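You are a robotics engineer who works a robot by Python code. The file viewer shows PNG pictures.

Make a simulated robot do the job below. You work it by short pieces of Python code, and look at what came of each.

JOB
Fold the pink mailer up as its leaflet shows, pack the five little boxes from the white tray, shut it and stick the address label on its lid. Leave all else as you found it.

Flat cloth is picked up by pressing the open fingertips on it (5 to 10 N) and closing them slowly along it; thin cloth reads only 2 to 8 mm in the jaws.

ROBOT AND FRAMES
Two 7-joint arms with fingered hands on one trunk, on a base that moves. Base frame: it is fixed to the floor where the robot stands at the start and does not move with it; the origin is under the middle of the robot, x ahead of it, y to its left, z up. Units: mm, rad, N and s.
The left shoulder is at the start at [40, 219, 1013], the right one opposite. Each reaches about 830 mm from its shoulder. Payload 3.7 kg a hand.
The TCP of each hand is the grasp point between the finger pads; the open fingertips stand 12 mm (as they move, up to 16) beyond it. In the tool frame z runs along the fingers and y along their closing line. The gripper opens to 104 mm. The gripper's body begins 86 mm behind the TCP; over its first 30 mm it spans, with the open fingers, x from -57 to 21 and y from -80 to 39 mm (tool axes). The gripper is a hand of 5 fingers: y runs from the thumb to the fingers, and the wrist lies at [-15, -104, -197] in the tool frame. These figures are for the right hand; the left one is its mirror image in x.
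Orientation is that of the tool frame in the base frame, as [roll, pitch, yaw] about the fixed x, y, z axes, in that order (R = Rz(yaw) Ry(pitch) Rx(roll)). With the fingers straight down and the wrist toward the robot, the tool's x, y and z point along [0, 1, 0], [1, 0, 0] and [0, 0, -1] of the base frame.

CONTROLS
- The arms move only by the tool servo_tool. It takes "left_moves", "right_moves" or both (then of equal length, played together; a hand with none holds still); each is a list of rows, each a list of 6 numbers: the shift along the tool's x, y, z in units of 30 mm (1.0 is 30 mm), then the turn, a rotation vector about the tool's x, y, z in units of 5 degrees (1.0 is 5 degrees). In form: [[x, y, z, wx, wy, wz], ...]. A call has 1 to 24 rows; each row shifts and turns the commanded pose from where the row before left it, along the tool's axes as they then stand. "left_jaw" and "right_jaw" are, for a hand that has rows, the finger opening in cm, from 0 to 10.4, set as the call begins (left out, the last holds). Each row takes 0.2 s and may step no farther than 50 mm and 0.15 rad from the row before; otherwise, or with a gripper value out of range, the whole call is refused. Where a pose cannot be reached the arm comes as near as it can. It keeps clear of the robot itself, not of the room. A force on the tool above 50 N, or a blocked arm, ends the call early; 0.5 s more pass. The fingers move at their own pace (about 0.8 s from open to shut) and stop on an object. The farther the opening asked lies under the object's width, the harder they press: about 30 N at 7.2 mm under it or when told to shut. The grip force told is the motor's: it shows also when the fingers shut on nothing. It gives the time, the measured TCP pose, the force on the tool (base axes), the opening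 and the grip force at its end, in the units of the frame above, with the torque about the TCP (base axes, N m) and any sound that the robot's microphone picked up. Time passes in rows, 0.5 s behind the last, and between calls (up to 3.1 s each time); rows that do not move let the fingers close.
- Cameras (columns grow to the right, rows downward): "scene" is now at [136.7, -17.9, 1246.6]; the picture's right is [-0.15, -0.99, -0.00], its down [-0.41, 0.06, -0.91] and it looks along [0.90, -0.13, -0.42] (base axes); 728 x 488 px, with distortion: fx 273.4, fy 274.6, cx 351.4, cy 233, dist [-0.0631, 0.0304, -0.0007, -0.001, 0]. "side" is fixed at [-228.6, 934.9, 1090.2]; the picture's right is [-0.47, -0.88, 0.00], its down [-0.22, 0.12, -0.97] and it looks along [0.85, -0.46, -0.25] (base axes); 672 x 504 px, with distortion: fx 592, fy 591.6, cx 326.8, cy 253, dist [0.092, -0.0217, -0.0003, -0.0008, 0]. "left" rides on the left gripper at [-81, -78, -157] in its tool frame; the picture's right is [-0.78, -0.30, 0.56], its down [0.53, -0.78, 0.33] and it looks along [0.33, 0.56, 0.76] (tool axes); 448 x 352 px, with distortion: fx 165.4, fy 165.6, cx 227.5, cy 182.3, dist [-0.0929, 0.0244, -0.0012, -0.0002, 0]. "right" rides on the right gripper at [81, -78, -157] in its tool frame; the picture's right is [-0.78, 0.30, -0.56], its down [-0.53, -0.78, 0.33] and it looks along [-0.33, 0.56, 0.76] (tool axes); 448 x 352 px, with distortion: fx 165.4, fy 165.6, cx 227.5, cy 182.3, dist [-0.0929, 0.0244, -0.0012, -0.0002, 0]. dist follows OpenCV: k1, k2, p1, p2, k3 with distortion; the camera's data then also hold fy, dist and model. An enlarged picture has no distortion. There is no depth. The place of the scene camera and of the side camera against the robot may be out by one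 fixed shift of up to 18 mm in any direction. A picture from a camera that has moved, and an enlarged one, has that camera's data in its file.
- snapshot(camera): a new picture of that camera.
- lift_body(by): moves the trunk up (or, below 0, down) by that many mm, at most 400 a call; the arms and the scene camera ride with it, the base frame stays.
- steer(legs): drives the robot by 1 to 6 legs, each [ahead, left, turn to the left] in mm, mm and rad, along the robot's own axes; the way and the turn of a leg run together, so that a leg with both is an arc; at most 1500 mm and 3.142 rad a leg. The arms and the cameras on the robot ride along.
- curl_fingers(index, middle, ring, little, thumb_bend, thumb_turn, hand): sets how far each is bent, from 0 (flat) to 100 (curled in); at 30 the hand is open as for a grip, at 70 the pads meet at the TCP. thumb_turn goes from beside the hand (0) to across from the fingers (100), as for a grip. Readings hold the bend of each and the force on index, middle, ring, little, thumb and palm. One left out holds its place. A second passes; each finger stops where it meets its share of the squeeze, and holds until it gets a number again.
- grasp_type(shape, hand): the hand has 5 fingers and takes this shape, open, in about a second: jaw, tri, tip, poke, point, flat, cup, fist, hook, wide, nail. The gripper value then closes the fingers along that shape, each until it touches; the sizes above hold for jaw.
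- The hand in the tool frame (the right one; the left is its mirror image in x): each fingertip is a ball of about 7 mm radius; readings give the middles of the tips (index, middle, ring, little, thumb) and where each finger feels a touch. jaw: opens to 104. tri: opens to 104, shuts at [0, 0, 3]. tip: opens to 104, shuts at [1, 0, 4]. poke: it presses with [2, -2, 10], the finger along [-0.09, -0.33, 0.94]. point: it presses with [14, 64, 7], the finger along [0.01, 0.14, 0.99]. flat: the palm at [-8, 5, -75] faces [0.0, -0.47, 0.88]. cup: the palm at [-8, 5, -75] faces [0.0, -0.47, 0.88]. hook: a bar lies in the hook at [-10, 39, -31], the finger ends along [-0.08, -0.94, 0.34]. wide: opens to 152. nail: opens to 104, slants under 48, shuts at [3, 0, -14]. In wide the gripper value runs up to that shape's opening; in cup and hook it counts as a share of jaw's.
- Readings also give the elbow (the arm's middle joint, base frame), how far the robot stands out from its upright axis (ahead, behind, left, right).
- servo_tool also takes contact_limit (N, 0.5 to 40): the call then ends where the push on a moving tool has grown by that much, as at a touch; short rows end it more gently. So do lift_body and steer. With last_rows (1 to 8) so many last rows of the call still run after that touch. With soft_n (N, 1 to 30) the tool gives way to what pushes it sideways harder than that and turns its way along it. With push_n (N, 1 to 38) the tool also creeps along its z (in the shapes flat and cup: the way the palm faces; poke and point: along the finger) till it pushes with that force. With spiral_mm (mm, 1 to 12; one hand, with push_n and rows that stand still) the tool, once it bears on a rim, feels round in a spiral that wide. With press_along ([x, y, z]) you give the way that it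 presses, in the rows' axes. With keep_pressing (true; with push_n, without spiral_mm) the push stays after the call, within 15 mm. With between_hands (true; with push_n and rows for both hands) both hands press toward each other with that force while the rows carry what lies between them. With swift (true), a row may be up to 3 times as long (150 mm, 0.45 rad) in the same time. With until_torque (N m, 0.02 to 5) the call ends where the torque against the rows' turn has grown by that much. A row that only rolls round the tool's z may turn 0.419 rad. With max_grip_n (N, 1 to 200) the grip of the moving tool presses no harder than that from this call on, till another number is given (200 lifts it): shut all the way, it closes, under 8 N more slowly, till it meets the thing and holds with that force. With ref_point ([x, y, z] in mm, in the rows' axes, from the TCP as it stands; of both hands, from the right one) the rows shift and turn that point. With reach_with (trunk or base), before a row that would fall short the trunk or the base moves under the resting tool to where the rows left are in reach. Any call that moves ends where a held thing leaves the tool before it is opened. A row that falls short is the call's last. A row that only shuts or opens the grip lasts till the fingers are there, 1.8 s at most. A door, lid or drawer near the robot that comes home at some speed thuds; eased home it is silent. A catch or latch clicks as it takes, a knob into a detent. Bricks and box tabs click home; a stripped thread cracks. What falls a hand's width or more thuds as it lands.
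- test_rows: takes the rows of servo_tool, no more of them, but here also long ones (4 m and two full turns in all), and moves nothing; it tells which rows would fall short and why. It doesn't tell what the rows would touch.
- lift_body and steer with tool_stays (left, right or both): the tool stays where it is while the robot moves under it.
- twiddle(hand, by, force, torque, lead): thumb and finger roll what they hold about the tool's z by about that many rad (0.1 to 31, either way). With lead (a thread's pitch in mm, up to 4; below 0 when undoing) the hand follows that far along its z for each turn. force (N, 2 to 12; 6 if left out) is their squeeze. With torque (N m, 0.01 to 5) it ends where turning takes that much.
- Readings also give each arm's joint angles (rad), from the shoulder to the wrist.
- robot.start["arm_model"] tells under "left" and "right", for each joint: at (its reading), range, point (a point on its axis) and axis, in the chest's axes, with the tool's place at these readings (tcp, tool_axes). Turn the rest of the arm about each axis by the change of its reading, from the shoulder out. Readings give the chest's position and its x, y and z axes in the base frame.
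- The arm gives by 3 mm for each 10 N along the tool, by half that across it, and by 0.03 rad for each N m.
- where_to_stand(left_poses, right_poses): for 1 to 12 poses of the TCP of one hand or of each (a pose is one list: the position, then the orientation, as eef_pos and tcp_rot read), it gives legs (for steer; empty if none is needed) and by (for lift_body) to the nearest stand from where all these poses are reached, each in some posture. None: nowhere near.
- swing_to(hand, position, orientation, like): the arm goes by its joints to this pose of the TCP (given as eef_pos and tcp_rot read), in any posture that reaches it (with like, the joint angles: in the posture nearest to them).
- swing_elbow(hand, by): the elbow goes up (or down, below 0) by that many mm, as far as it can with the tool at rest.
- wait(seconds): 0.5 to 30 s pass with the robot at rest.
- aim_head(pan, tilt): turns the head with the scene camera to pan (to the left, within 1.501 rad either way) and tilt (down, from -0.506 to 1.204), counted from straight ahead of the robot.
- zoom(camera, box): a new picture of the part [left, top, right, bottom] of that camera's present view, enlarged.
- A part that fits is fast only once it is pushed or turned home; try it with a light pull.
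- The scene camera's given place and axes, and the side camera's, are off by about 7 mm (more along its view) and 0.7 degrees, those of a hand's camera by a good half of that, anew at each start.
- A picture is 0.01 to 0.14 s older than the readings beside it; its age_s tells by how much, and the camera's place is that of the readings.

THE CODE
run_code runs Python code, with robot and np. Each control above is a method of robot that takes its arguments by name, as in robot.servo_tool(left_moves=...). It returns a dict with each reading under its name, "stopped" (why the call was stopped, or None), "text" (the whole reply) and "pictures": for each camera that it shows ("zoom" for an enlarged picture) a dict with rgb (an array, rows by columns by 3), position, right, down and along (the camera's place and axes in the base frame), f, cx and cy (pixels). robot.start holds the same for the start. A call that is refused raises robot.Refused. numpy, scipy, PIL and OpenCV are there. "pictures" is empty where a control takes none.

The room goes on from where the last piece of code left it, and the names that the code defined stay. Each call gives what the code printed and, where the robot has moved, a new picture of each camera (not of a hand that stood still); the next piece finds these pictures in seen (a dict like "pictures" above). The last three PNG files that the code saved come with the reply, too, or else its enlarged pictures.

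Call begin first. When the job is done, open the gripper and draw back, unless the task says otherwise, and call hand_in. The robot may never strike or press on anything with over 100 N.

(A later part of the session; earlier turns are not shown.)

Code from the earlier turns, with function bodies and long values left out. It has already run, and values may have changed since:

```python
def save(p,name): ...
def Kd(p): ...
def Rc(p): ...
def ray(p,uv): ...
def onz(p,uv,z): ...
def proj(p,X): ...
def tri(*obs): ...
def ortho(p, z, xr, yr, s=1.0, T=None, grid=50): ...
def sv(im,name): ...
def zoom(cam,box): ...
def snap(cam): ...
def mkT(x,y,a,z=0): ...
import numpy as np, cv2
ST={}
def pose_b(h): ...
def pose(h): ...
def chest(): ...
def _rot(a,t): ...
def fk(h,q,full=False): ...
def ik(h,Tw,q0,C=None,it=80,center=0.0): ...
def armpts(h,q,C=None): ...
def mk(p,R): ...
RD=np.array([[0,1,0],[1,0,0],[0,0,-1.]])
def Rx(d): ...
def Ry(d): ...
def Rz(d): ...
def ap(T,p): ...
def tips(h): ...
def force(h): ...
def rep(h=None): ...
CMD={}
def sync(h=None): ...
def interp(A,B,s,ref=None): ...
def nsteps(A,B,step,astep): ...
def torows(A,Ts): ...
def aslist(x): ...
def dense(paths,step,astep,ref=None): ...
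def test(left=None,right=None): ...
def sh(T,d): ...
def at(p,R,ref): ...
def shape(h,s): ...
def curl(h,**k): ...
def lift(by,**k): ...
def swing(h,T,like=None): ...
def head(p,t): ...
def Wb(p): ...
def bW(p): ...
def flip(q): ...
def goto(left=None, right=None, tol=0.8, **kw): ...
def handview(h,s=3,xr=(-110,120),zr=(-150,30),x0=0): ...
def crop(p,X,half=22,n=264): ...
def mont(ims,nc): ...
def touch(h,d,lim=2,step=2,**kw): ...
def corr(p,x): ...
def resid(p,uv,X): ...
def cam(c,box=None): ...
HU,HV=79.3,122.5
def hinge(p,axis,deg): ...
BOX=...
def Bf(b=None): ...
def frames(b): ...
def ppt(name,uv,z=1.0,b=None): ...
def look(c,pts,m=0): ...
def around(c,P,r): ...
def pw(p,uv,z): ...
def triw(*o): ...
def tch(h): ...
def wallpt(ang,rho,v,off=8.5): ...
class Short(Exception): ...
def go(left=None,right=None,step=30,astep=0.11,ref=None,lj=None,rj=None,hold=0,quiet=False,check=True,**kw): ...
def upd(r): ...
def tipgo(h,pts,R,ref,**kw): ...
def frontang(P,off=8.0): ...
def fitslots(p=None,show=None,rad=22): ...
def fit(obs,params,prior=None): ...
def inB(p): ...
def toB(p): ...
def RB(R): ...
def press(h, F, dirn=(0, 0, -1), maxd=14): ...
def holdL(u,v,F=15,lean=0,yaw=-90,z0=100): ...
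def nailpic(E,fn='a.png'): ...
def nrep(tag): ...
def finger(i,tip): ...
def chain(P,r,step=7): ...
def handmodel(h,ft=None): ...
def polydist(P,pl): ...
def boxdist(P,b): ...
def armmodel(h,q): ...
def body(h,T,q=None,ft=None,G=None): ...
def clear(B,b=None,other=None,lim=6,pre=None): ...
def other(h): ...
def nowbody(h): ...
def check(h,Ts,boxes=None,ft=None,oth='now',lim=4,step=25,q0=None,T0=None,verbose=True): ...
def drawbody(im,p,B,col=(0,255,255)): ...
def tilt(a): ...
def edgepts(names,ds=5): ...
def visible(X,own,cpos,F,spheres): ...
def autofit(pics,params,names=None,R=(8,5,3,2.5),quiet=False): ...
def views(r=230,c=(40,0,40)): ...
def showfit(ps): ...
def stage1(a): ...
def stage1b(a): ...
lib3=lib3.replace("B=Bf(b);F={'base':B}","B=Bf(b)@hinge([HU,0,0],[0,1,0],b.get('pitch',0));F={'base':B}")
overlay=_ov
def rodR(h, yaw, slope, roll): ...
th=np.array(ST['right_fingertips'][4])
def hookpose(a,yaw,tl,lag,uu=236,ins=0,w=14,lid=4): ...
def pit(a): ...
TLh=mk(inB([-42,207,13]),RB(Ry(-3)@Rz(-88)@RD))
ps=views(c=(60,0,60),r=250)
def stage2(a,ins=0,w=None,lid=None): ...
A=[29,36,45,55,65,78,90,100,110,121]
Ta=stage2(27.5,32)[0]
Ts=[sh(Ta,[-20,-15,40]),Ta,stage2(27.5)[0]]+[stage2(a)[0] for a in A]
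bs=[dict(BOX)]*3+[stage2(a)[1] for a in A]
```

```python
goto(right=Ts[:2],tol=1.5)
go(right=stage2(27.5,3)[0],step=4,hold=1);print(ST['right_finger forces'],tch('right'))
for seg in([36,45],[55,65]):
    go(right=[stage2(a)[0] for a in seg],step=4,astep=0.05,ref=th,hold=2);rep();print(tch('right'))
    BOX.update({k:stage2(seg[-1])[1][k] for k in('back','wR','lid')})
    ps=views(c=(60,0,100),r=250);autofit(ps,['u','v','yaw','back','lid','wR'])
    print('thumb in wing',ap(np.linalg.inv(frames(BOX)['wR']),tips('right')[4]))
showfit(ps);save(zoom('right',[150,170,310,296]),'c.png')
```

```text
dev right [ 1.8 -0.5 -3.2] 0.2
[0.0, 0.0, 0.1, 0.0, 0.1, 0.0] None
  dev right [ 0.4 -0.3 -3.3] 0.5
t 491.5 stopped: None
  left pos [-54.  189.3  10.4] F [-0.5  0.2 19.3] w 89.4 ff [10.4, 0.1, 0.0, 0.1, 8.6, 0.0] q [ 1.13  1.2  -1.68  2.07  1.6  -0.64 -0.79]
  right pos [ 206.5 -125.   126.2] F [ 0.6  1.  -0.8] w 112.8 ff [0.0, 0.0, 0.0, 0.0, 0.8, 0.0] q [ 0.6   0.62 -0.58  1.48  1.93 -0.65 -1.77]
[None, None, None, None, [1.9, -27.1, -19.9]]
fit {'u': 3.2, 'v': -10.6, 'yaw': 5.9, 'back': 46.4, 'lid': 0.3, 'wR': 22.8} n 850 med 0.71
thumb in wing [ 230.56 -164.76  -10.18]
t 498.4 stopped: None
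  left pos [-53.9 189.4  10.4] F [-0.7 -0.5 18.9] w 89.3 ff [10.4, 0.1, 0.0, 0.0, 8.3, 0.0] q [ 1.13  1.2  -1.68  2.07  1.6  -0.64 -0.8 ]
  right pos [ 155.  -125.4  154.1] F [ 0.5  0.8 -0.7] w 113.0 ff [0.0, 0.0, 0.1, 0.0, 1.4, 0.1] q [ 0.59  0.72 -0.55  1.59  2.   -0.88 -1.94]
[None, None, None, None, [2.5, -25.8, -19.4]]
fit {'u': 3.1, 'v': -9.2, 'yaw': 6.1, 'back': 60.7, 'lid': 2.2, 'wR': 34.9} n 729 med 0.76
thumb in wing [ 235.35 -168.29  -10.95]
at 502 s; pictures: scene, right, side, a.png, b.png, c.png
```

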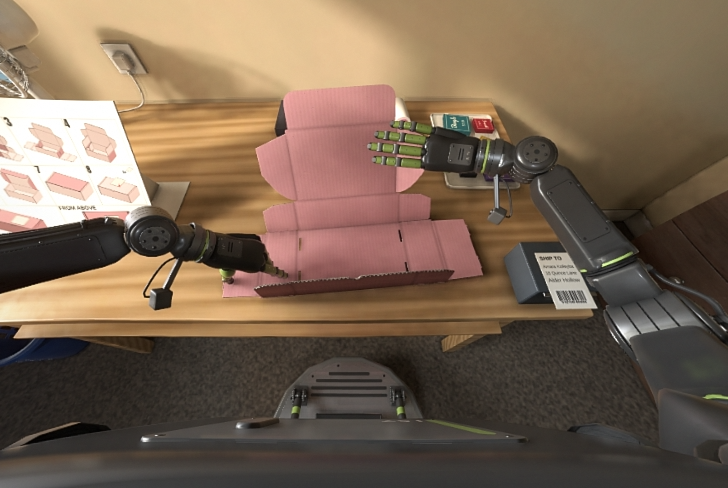

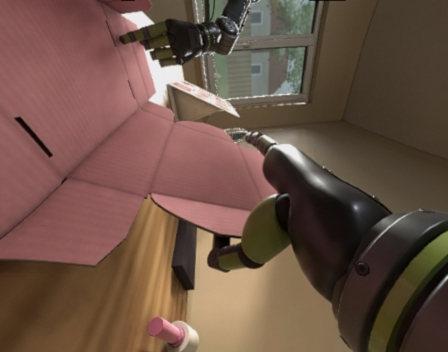

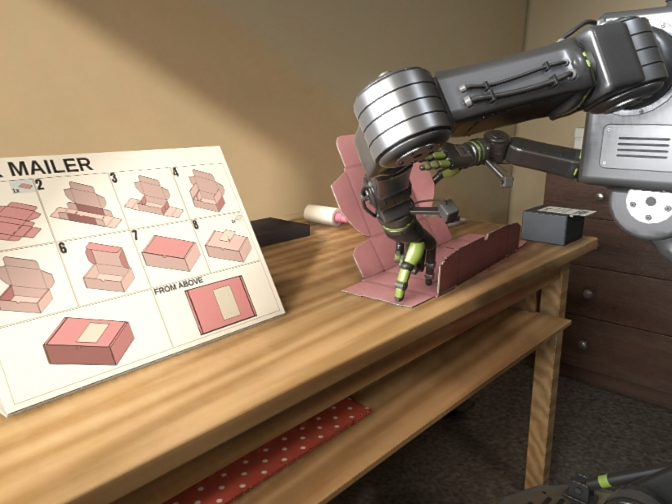

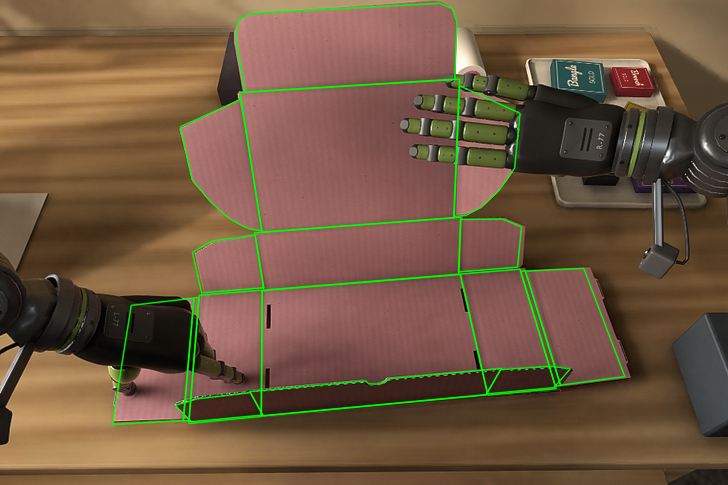

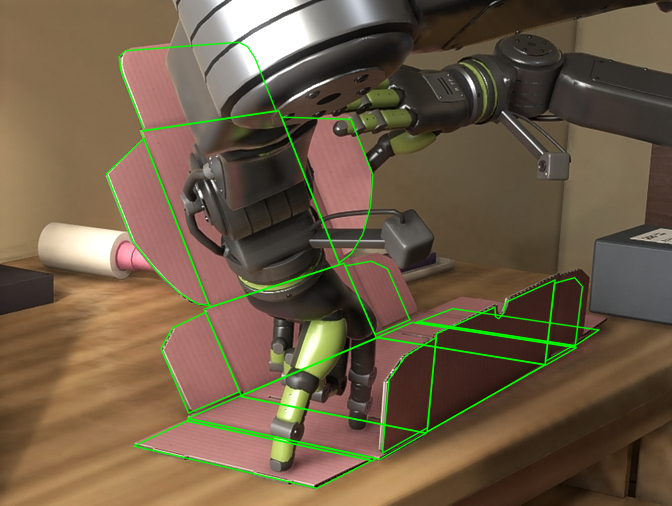

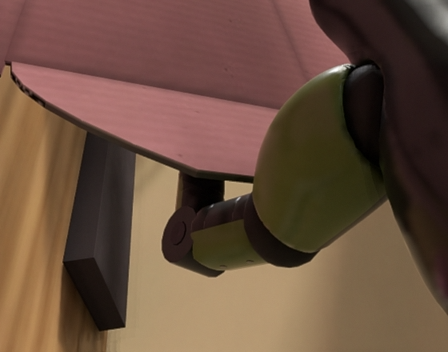

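```python
lib3=lib3.replace("F={'base':B}","B=B@hinge([0,HV,2],[-1,0,0],b.get('roll',0))@hinge([0,-HV,2],[1,0,0],b.get('rollR',0));b=dict(b,oL=b['oL']+b.get('roll',0),oR=b['oR']+b.get('rollR',0));F={'base':B}")
_ov=overlay;exec(lib3);overlay=_ov
BOX['roll']=2
def st():
    ps=views(c=(40,0,110),r=250);autofit(ps,['u','v','yaw','back','lid','wR','roll'],R=(10,7,5,3,2.5))
    L=ap(np.linalg.inv(frames(BOX)['wR']),tips('right')[4]);print('   thumb in wing',L,ST['right_finger forces'],force('right').round(1));return ps,L
ps,L=st()
def stage3(a,w,uu=237,ins=-3,lid=3):
    k=[28,45,65,90,122];rl=BOX['roll'];BOX['roll']=0
    r=hookpose(a,np.interp(a,k,[52,64,80,100,113]),np.interp(a,k,[20,22,26,31,35]),np.interp(a,k,[0,8,22,38,56]),uu=uu,ins=ins,w=w,lid=lid);BOX['roll']=rl;return r
sync('right')
go(right=[stage3(66,32)[0],stage3(73,32)[0]],step=4,astep=0.05,ref=th,hold=2);BOX['back']=71
ps,L=st();showfit(ps);save(zoom('right',[150,170,310,296]),'c.png')
```

```text
fit {'u': 0.5, 'v': -10.7, 'yaw': 5.0, 'back': 61.2, 'lid': 1.8, 'wR': 23.2, 'roll': 1.9} n 823 med 0.55
   thumb in wing [ 229.56 -166.55   -9.23] [0.0, 0.0, 0.1, 0.0, 1.4, 0.1] [ 0.5  0.8 -0.7]
fit {'u': 0.1, 'v': -10.8, 'yaw': 4.9, 'back': 73.2, 'lid': 4.0, 'wR': 28.1, 'roll': 1.9} n 813 med 0.54
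   thumb in wing [ 228.04 -164.63   -9.9 ] [0.0, 0.0, 0.0, 0.1, 1.5, 0.1] [ 0.9 -0.4 -0.6]
at 513 s; pictures: scene, right, side, a.png, b.png, c.png
```

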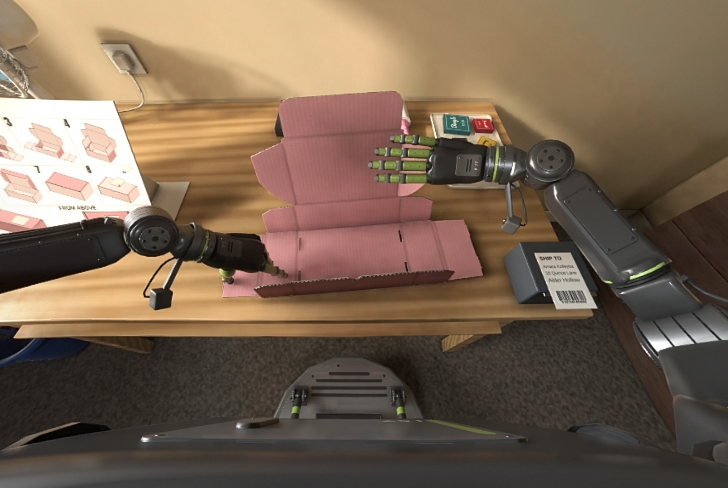

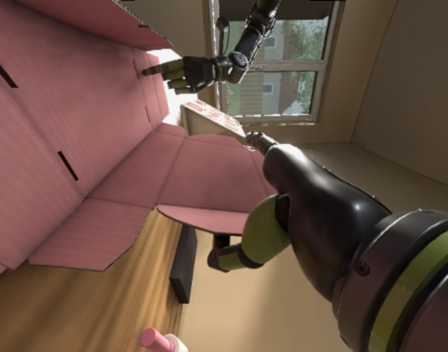

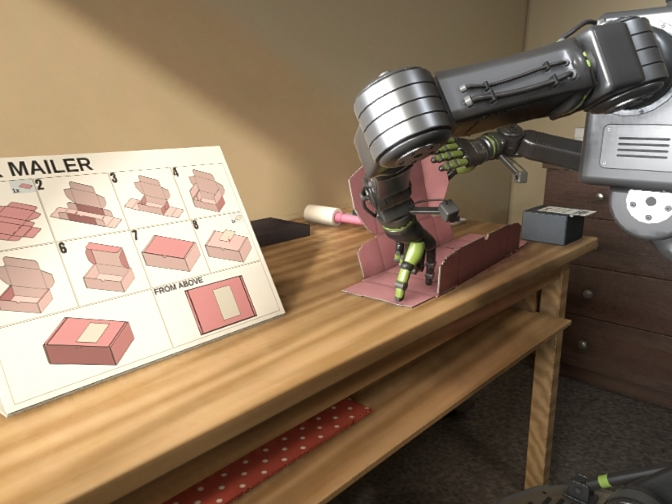

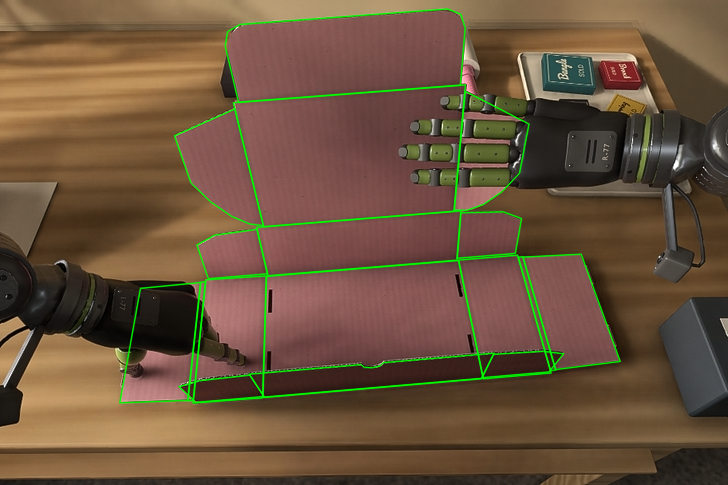

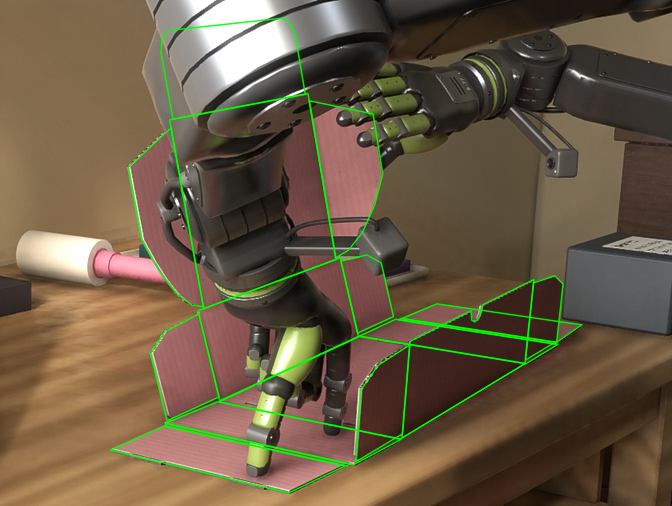

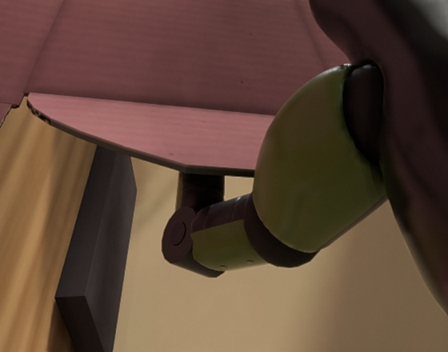

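```python
for a in(84,95,106):
    go(right=[stage3(a-5,30,uu=234)[0],stage3(a,30,uu=234)[0]],step=4,astep=0.05,ref=th,hold=2);BOX['back']=a
    ps,L=st()
    if L[1]<-171 or ST['right_finger forces'][4]<0.3: break
print(ST['left_finger forces'],clear(nowbody('left'),dict(BOX,back=122),lim=10))
showfit(ps);save(zoom('right',[150,170,310,296]),'c.png')
```

```text
fit {'u': -0.2, 'v': -11.1, 'yaw': 4.9, 'back': 83.7, 'lid': 4.2, 'wR': 29.9, 'roll': 1.3} n 794 med 0.5
   thumb in wing [ 228.37 -163.11   -7.52] [0.1, 0.1, 0.0, 0.0, 1.5, 0.1] [ 1.3 -0.7  0.4]
fit {'u': -0.4, 'v': -11.1, 'yaw': 4.9, 'back': 95.3, 'lid': 3.8, 'wR': 29.6, 'roll': 1.2} n 751 med 0.62
   thumb in wing [ 227.77 -165.04   -8.65] [0.0, 0.0, 0.1, 0.0, 1.2, 0.1] [ 1.  -0.6 -0.7]
fit {'u': -0.5, 'v': -11.9, 'yaw': 4.9, 'back': 109.0, 'lid': 1.1, 'wR': 27.4, 'roll': 1.3} n 745 med 0.56
   thumb in wing [ 228.49 -162.27   -7.08] [0.0, 0.0, 0.0, 0.0, 1.4, 0.0] [ 1.3 -0.6 -0.7]
[10.7, 0.0, 0.1, 0.0, 8.7, 0.1] {('index', 'oL'): -0.2, ('thumb', 'iL'): -0.2, ('index', 'table'): 1.8, ('thumb', 'table'): 1.8}
at 532 s; pictures: scene, right, side, a.png, b.png, c.png
```

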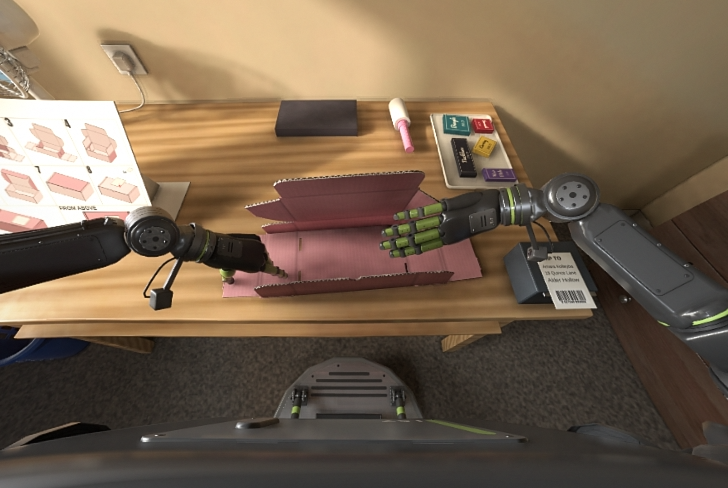

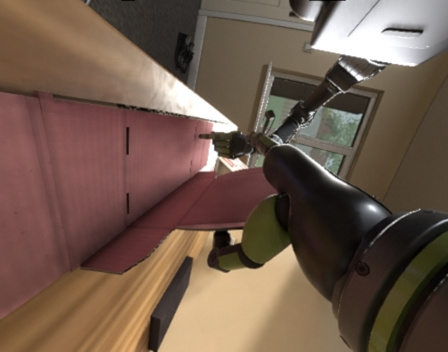

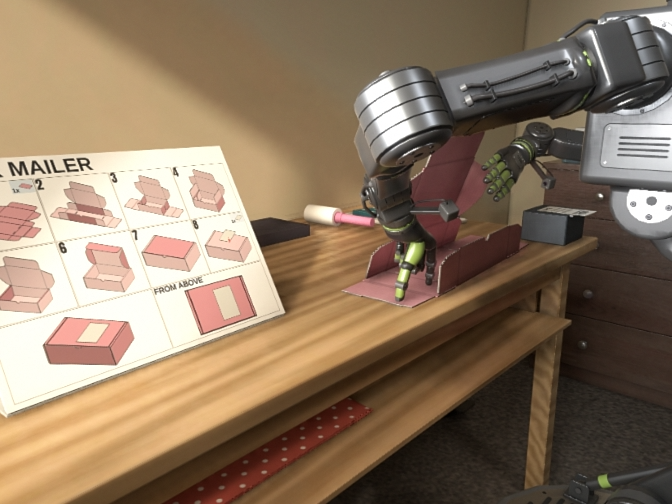

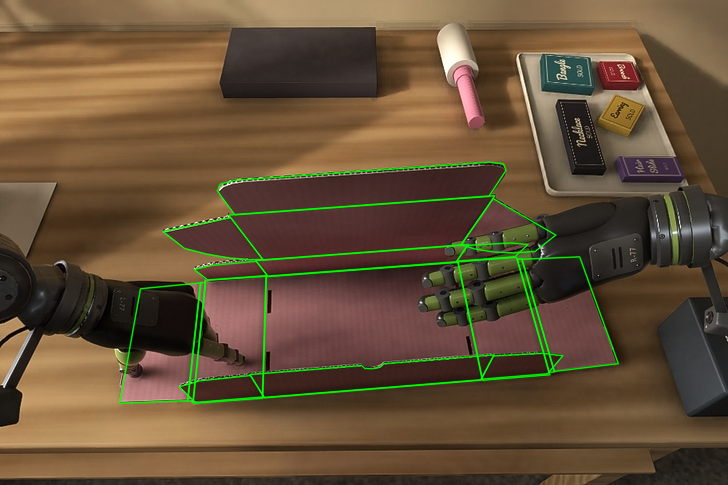

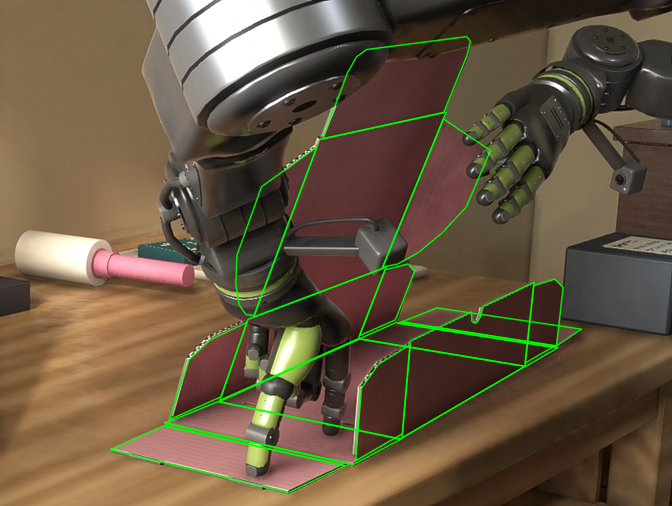

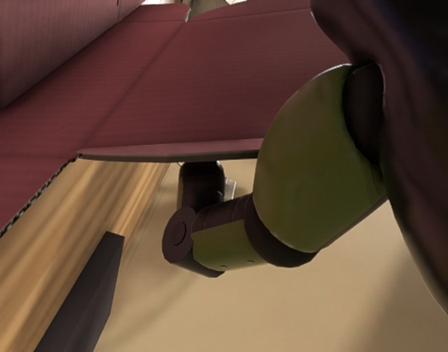

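```python
Ts=[stage3(a,28,uu=232,lid=1)[0] for a in(114,120)]
check('right',Ts,[dict(BOX,back=a) for a in(114,120)],lim=5)
go(right=Ts,step=4,astep=0.05,ref=th,hold=2);BOX['back']=120
ps,L=st();sv(overlay(ps[1]),'c.png')
As=[112,104,96,88,82]
go(right=[stage3(a,np.interp(a,[88,120],[14,28]),uu=232,ins=0,lid=0)[0] for a in As],step=5,astep=0.05,ref=th,hold=2);BOX.update(back=88,wR=16,roll=0.3,lid=0)
ps,L=st();showfit(ps)
```

```text
0 q [ 0.33  1.02 -0.5   2.03  1.98 -0.99 -2.28] margin 0.48  {'thumb/wR': -2.3}
1 q [ 0.27  1.05 -0.5   2.07  1.96 -0.97 -2.34] margin 0.44  {'thumb/wR': -2.9}
  dev right [-2.2  1.9 -0.7] 0.4
fit {'u': -0.1, 'v': -11.9, 'yaw': 4.8, 'back': 121.8, 'lid': 1.6, 'wR': 26.4, 'roll': 0.3} n 794 med 0.51
   thumb in wing [ 231.53 -160.07   -7.05] [0.2, 0.0, 0.0, 0.0, 1.3, 0.1] [ 0.8 -1.  -1.2]
  dev right [-1.8  1.5 -1.5] 0.3
fit {'u': -0.6, 'v': -11.1, 'yaw': 4.8, 'back': 89.8, 'lid': -0.3, 'wR': 17.3, 'roll': 0.3} n 818 med 0.6
   thumb in wing [ 227.8  -158.66  -28.15] [0.0, 0.0, 0.0, 0.0, 0.1, 0.0] [-0.3 -0.3 -0.2]
at 547 s; pictures: scene, right, side, c.png, a.png, b.png
```

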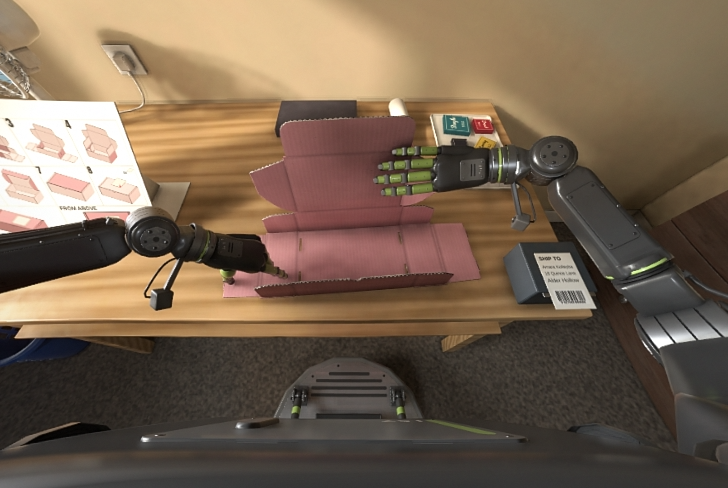

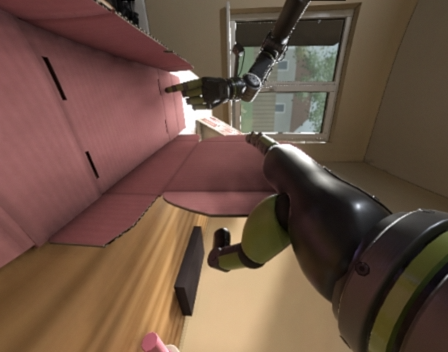

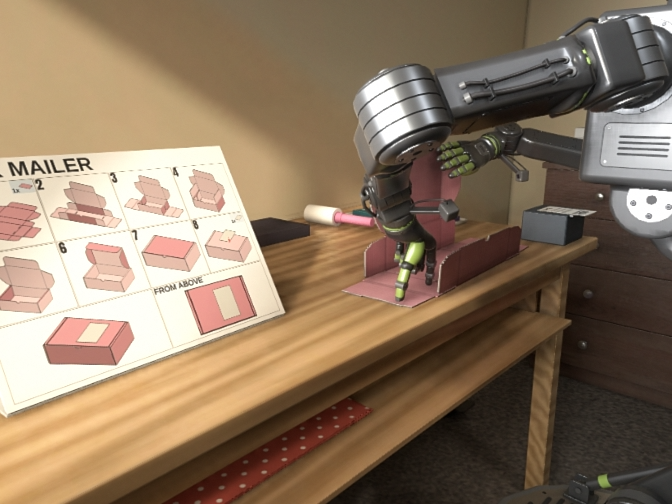

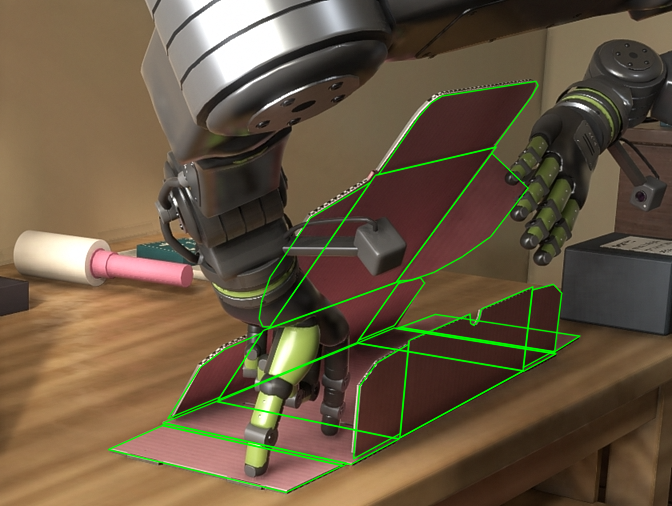

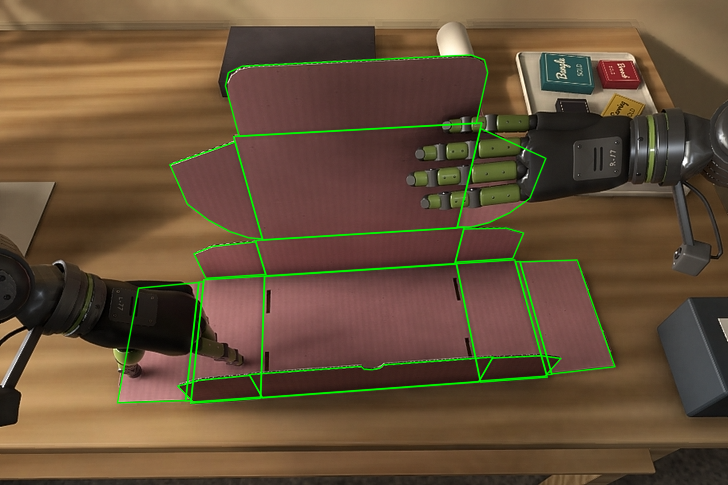

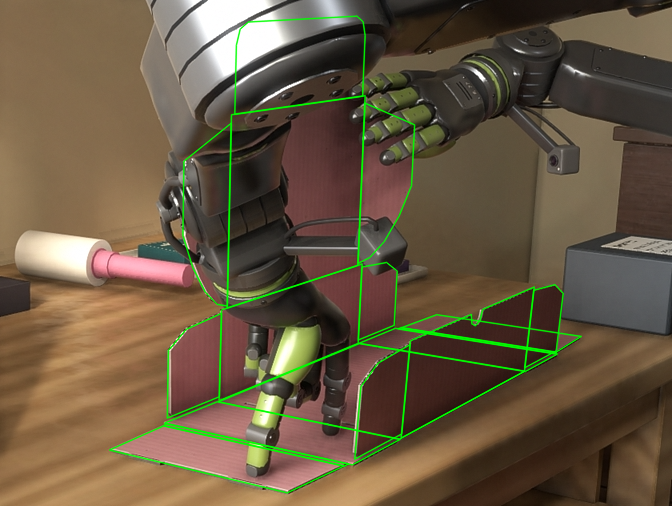

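```python
sync('right')
Ts=[sh(CMD['right'],[5,-50,0]),sh(CMD['right'],[-20,-130,30])]
check('right',Ts)
go(right=Ts,step=15,quiet=True)
def settle(h,n=6):
    for i in range(n):
        a=np.array(ST[h+'_fingertips']);upd(robot.wait(seconds=0.5))
        if np.abs(np.array(ST[h+'_fingertips'])-a).max()<0.8: break
def rodshape(h):
    shape(h,'tip');settle(h);curl(h,index=0,middle=100,ring=100,little=100);curl(h,thumb_turn=100,thumb_bend=100);settle(h);print(h,ST[h+'_fingertips'])
    return np.array(ST[h+'_fingertips'][0])
IDX=rodshape('right')
def earpose(h,ear,a,yaw,sl,ro,rho=58,z=40,off=8.3):
    s=1 if ear[-1]=='L' else -1;f=-1 if ear[1]=='F' else 1
    b=dict(BOX,**{ear:a});P=ppt(ear,(f*(HU+z),s*(120.3+rho)),1-off,b)
    return at(P,rodR(h,yaw,sl,ro),ST[h+'_fingertips'][0]),b
A=[-8,15,40,65,90,120]
for ear,yaw,sl,ro in[('eFR',90,45,0),('eBR',90,40,0),('eBR',95,45,-20)]:
    print(ear,yaw,sl,ro)
    Ts=[earpose('right',ear,a,yaw,sl,ro)[0] for a in A];bs=[dict(BOX,**{ear:max(a,0)}) for a in A]
    check('right',[sh(Ts[0],[0,-40,40])]+Ts,[bs[0]]+bs,lim=8)
```

```text
0 q [ 0.55  0.87 -0.49  1.61  2.11 -1.12 -2.11] margin 0.75  {'little/lid': -0.1, 'little/tuck': -0.6}
1 q [ 0.47  1.04 -0.35  1.58  2.28 -1.26 -2.19] margin 0.59  {}
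right [[12.1, 96.0, -23.2], [-9.0, -7.4, -58.4], [-25.2, -10.3, -62.3], [-35.7, -9.0, -67.7], [10.3, 37.1, -34.6]]
eFR 90 45 0
0 q [ 0.4   1.35 -0.61  1.91  1.87 -1.27 -1.31] margin 0.6  {}
1 q [ 0.4   1.23 -0.68  1.93  1.72 -1.21 -1.22] margin 0.58  {'index/eFR': 5.6}
2 q [ 0.46  1.16 -0.69  1.85  1.7  -1.28 -1.23] margin 0.66  {'index/eFR': -1.0}
3 q [ 0.54  1.07 -0.71  1.78  1.66 -1.34 -1.21] margin 0.67  {'index/eFR': -0.4}
4 q [ 0.6   0.99 -0.73  1.74  1.62 -1.37 -1.17] margin 0.64  {'index/eFR': -0.1}
5 q [ 0.63  0.93 -0.76  1.74  1.58 -1.37 -1.12] margin 0.63  {'index/eFR': -0.1}
6 q [ 0.64  0.89 -0.78  1.79  1.53 -1.36 -1.03] margin 0.64  {'index/eFR': -0.2}
eBR 90 40 0
0 q [ 1.03  0.74 -0.87  0.96  1.73 -1.58 -1.57] margin 0.43  {}
1 q [ 0.96  0.67 -0.9   0.98  1.7  -1.48 -1.54] margin 0.46  {'index/eBR': 6.9}
2 q [ 0.9   0.75 -0.88  1.12  1.72 -1.46 -1.49] margin 0.55  {'index/eBR': 0.1}
3 q [ 0.83  0.82 -0.87  1.28  1.73 -1.42 -1.42] margin 0.57  {'index/eBR': -0.1}
4 q [ 0.79  0.86 -0.87  1.41  1.73 -1.37 -1.35] margin 0.61  {'index/eBR': -0.1}
5 q [ 0.77  0.86 -0.88  1.49  1.7  -1.33 -1.27] margin 0.66  {'index/eBR': -0.1}
6 q [ 0.78  0.81 -0.9   1.52  1.66 -1.31 -1.2 ] margin 0.69  {'index/eBR': -0.2, 'palm/wR': 6.9}
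eBR 95 45 -20
0 q [ 1.07  0.69 -0.87  0.98  1.64 -1.58 -1.9 ] margin 0.43  {}
1 q [ 1.01  0.63 -0.89  1.    1.61 -1.48 -1.87] margin 0.46  {'index/eBR': 4.9}
2 q [ 0.95  0.71 -0.88  1.15  1.62 -1.46 -1.81] margin 0.54  {'index/eBR': -2.1}
3 q [ 0.89  0.77 -0.87  1.3   1.63 -1.43 -1.74] margin 0.56  {'index/eBR': -1.3}
4 q [ 0.84  0.81 -0.87  1.43  1.62 -1.4  -1.66] margin 0.59  {'index/eBR': -0.1}
5 q [ 0.83  0.8  -0.88  1.51  1.6  -1.37 -1.58] margin 0.63  {'index/eBR': -0.1}
6 q [ 0.84  0.75 -0.91  1.53  1.56 -1.35 -1.51] margin 0.65  {'ring/wR': -8.4, 'little/wR': 3.7, 'palm/wR': -13.3, 'index/eBR': -0.2}
at 559 s; pictures: scene, right, side
```

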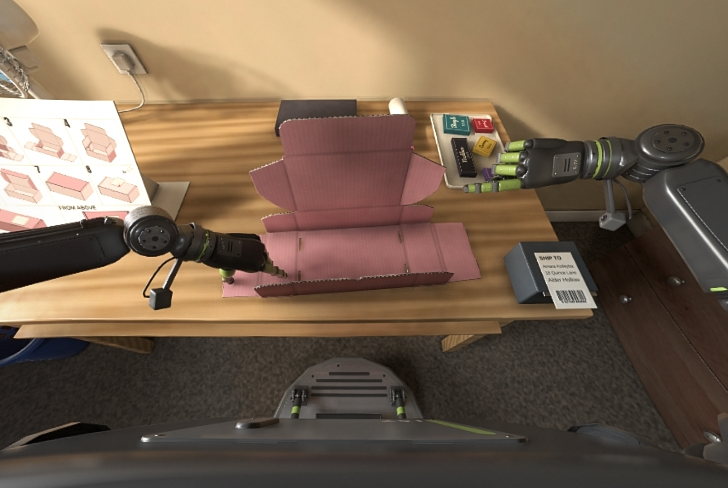

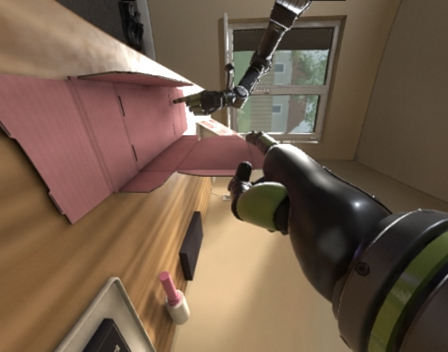

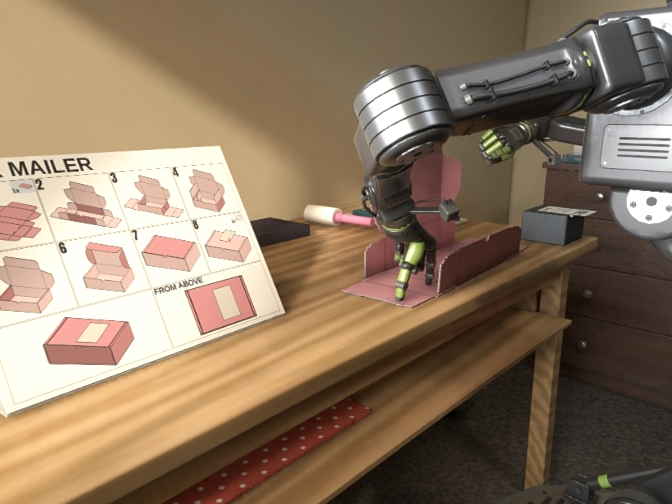

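```python
ps=views(c=(20,0,90),r=230);autofit(ps,['u','v','yaw','back','lid','wR','front','eFR','eBR'])
def ep(a): return earpose('right','eFR',a,90,42,0,z=32)[0]
goto(right=[sh(ep(-10),[0,-40,70]),sh(ep(-10),[0,-10,0]),ep(-10)],tol=1.5)
for seg in([0,15,30,45],[60,75,90],[102,114]):
    go(right=[ep(a) for a in seg],step=4,hold=2);print(seg[-1],ST['right_finger forces'],tch('right'))
    BOX['eFR']=seg[-1]
    ps=views(c=(20,-40,60),r=170);autofit(ps,['u','v','yaw','front','eFR'])
sv(overlay(ps[0]),'c.png')
go(right=[ep(a) for a in(100,85,70,60)],step=6,hold=2);BOX['eFR']=85
ps=views(c=(20,-40,60),r=170);autofit(ps,['u','v','yaw','front','eFR'],R=(12,8,5,3,2.5));showfit(ps)
```

```text
fit {'u': -0.6, 'v': -11.1, 'yaw': 4.9, 'back': 89.3, 'lid': 0.3, 'wR': 18.1, 'front': 88.2, 'eFR': 0.0, 'eBR': 1.7} n 854 med 0.54
45 [0.7, 0.0, 0.0, 0.0, 0.1, 0.0] [[13.7, 102.0, -20.6], None, None, None, None]
fit {'u': -0.6, 'v': -11.0, 'yaw': 5.1, 'front': 92.6, 'eFR': 46.5} n 674 med 0.52
90 [0.9, 0.1, 0.0, 0.0, 0.0, 0.0] [[17.4, 106.2, -26.0], None, None, None, None]
fit {'u': -0.4, 'v': -11.0, 'yaw': 5.1, 'front': 85.7, 'eFR': 86.2} n 648 med 0.48
114 [0.5, 0.0, 0.0, 0.1, 0.0, 0.0] [[17.0, 108.3, -29.3], None, None, None, None]
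fit {'u': -0.5, 'v': -10.9, 'yaw': 5.1, 'front': 82.8, 'eFR': 105.0} n 642 med 0.54
fit {'u': -11.9, 'v': -14.4, 'yaw': 2.1, 'front': 82.4, 'eFR': 323.9} n 597 med 0.48
at 591 s; pictures: scene, right, side, c.png, a.png, b.png
```

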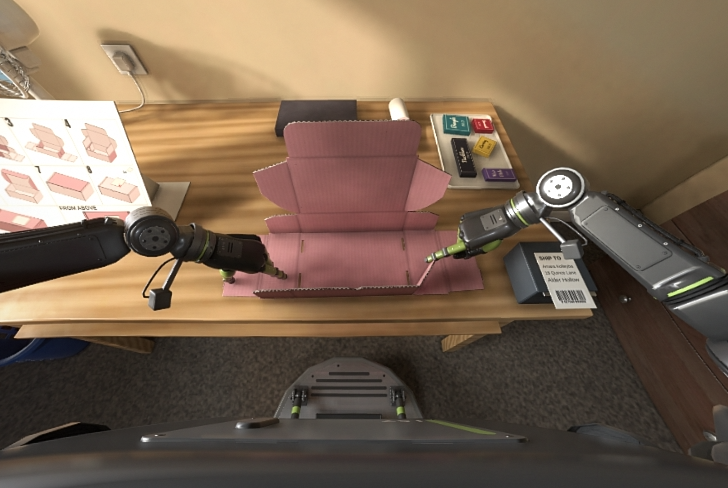

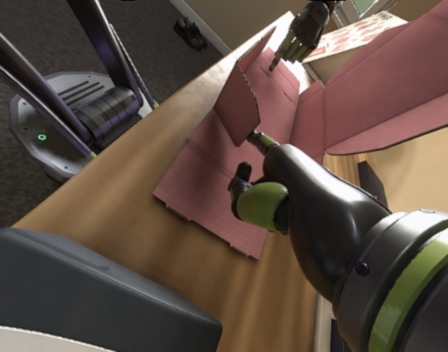

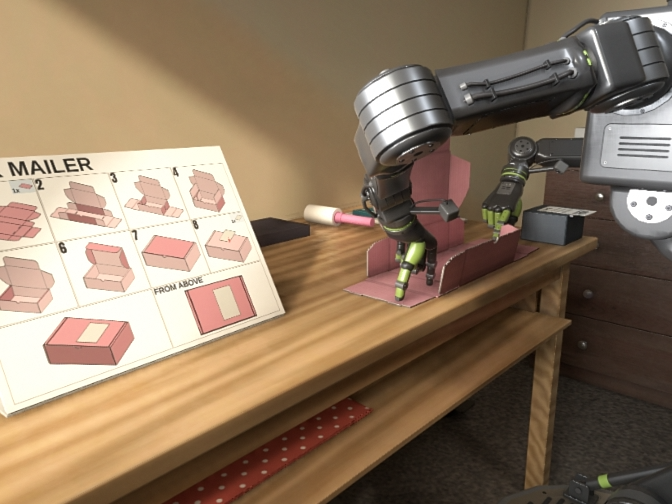

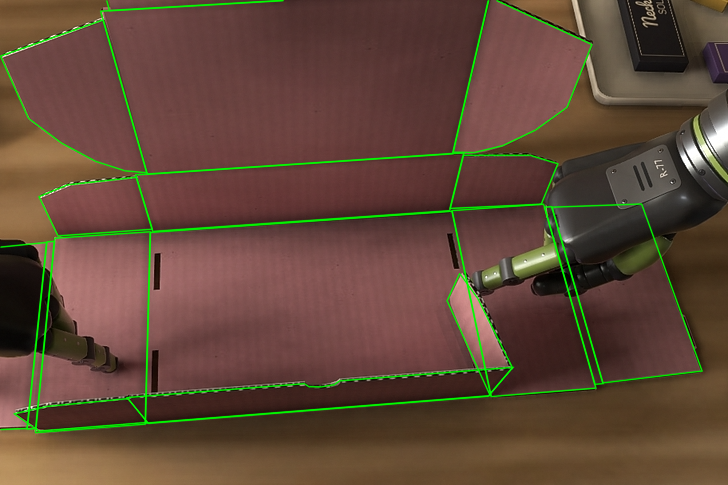

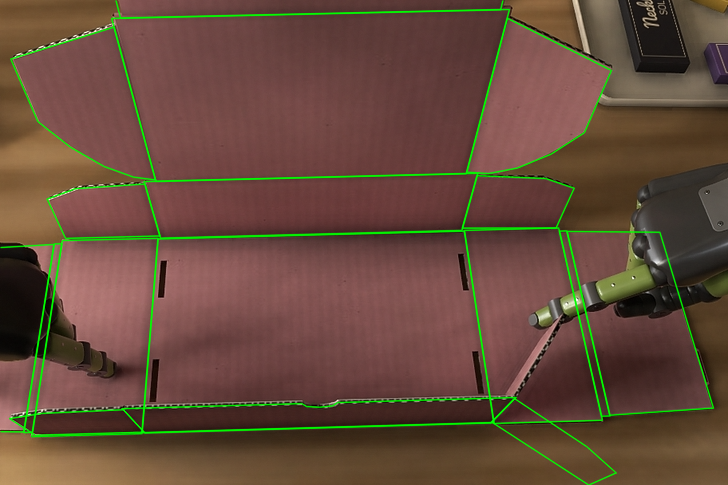

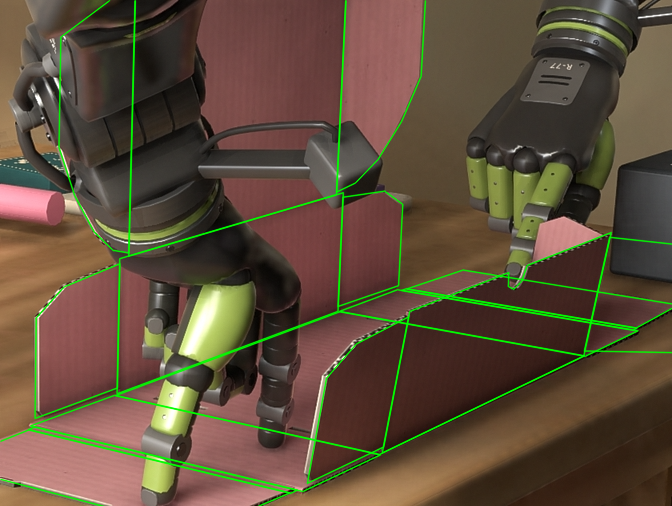

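```python
print(ST['right_finger forces'],tch('right'),ST['right_fingertips'][0],ST['left_finger forces'])
sync('right');go(right=[sh(CMD['right'],[18,0,0]),sh(CMD['right'],[18,-50,35])],step=5,hold=1);print(ST['right_finger forces'],ST['right_fingertips'][0])
BOX.update(eFR=62,front=85)
ps=views(c=(0,-60,50),r=150);autofit(ps,['u','v','yaw','front','eFR','back'],R=(12,8,5,3,2.5));showfit(ps)
```

```text
[0.3, 0.1, 0.1, 0.0, 0.0, 0.1] None [8.3, 99.7, -29.6] [12.3, 0.0, 0.0, 0.0, 8.3, 0.0]
[0.1, 0.0, 0.0, 0.0, 0.1, 0.1] [12.5, 96.1, -24.8]
fit {'u': -12.3, 'v': -14.2, 'yaw': 2.2, 'front': 82.9, 'eFR': 63.2, 'back': 89.2} n 522 med 0.39
at 598 s; pictures: scene, right, side, a.png, b.png
```

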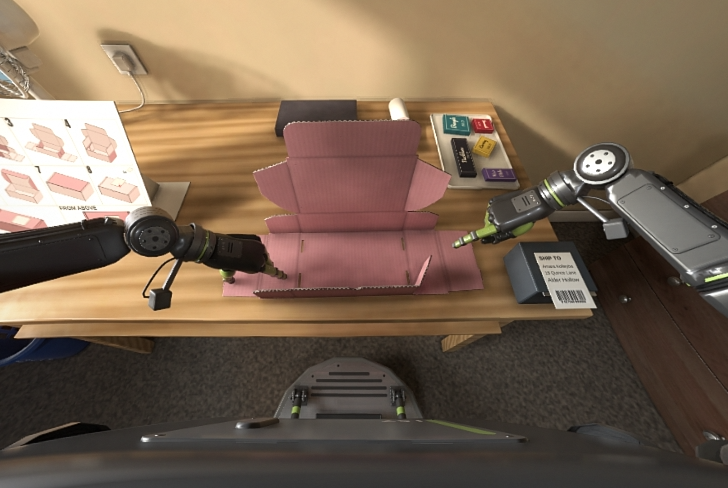

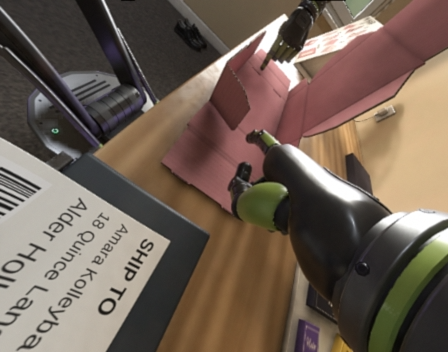

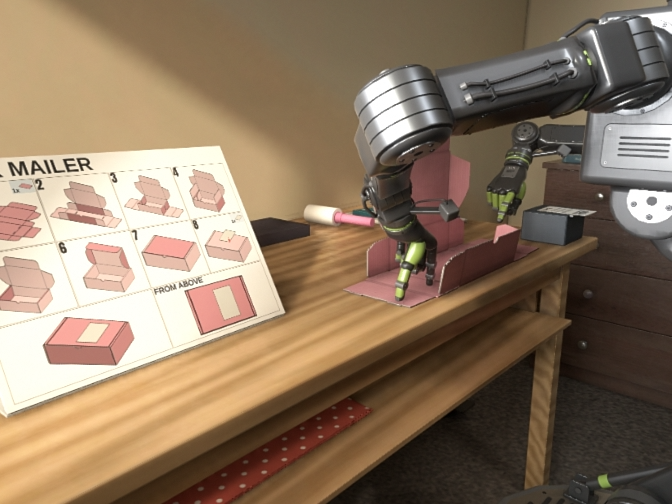

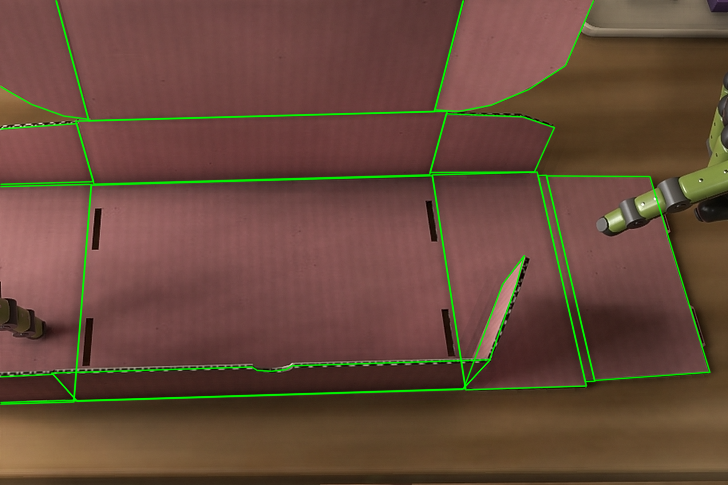

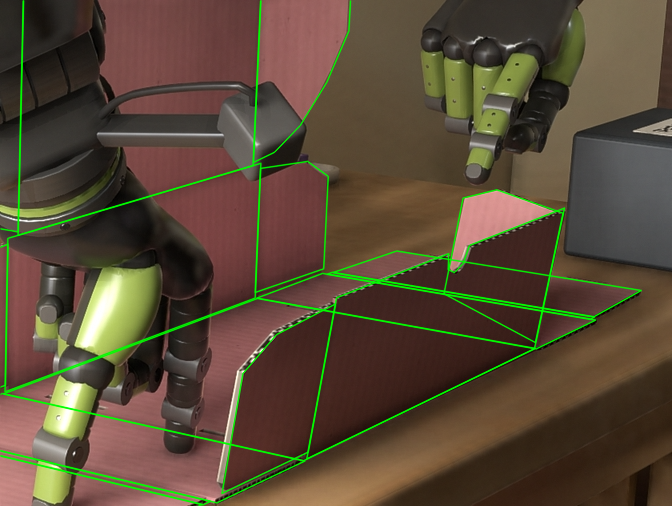

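```python
def fold_ear(h,ear,a0,a1,yaw,sl,ro,rho=48,z=32,approach=True,cor=True):
    s=1 if ear[-1]=='L' else -1;wall='front' if ear[1]=='F' else 'back'
    ep=lambda a: earpose(h,ear,a,yaw,sl,ro,rho=rho,z=z)[0]
    outv=RB(np.eye(3))@np.array([0,s,0.])
    if approach: goto(**{h:[sh(ep(a0-12),outv*35+[0,0,45]),sh(ep(a0-12),outv*8),ep(a0-12)]},tol=1.5)
    else: sync(h)
    A=np.arange(a0,a1,12).tolist()+[a1]
    r=go(**{h:[ep(a) for a in A]},step=4,hold=2);print(ST[h+'_finger forces'],tch(h))
    BOX[ear]=a1-4
    ps=views(c=(0,s*60,50),r=150);autofit(ps,['u','v','yaw',wall,ear],R=(12,8,5,3,2.5))
    print('  tip on ear',ap(np.linalg.inv(frames(BOX)[ear]),tips(h)[0]));sv(overlay(ps[0]),'c.png');peak=BOX[ear]
    go(**{h:sh(CMD[h],outv*55)},step=5,hold=1);BOX[ear]=peak-34
    ps=views(c=(0,s*60,50),r=150);autofit(ps,['u','v','yaw',wall,ear],R=(12,8,5,3,2.5));showfit(ps)
fold_ear('right','eFR',63,122,90,42,0)
```

```text
dev right [2.9 0.3 2.5] 0.4
[0.5, 0.1, 0.0, 0.1, 0.1, 0.1] [[16.1, 97.3, -15.2], None, None, None, None]
fit {'u': -12.0, 'v': -14.4, 'yaw': 2.3, 'front': 81.2, 'eFR': 117.6} n 493 med 0.66
  tip on ear [-104.13 -168.69  -11.14]
  dev right [ 1.4 -1.7  2.5] 0.4
fit {'u': -12.0, 'v': -14.2, 'yaw': 2.3, 'front': 81.6, 'eFR': 92.1} n 505 med 0.4
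at 616 s; pictures: scene, right, side, c.png, a.png, b.png
```

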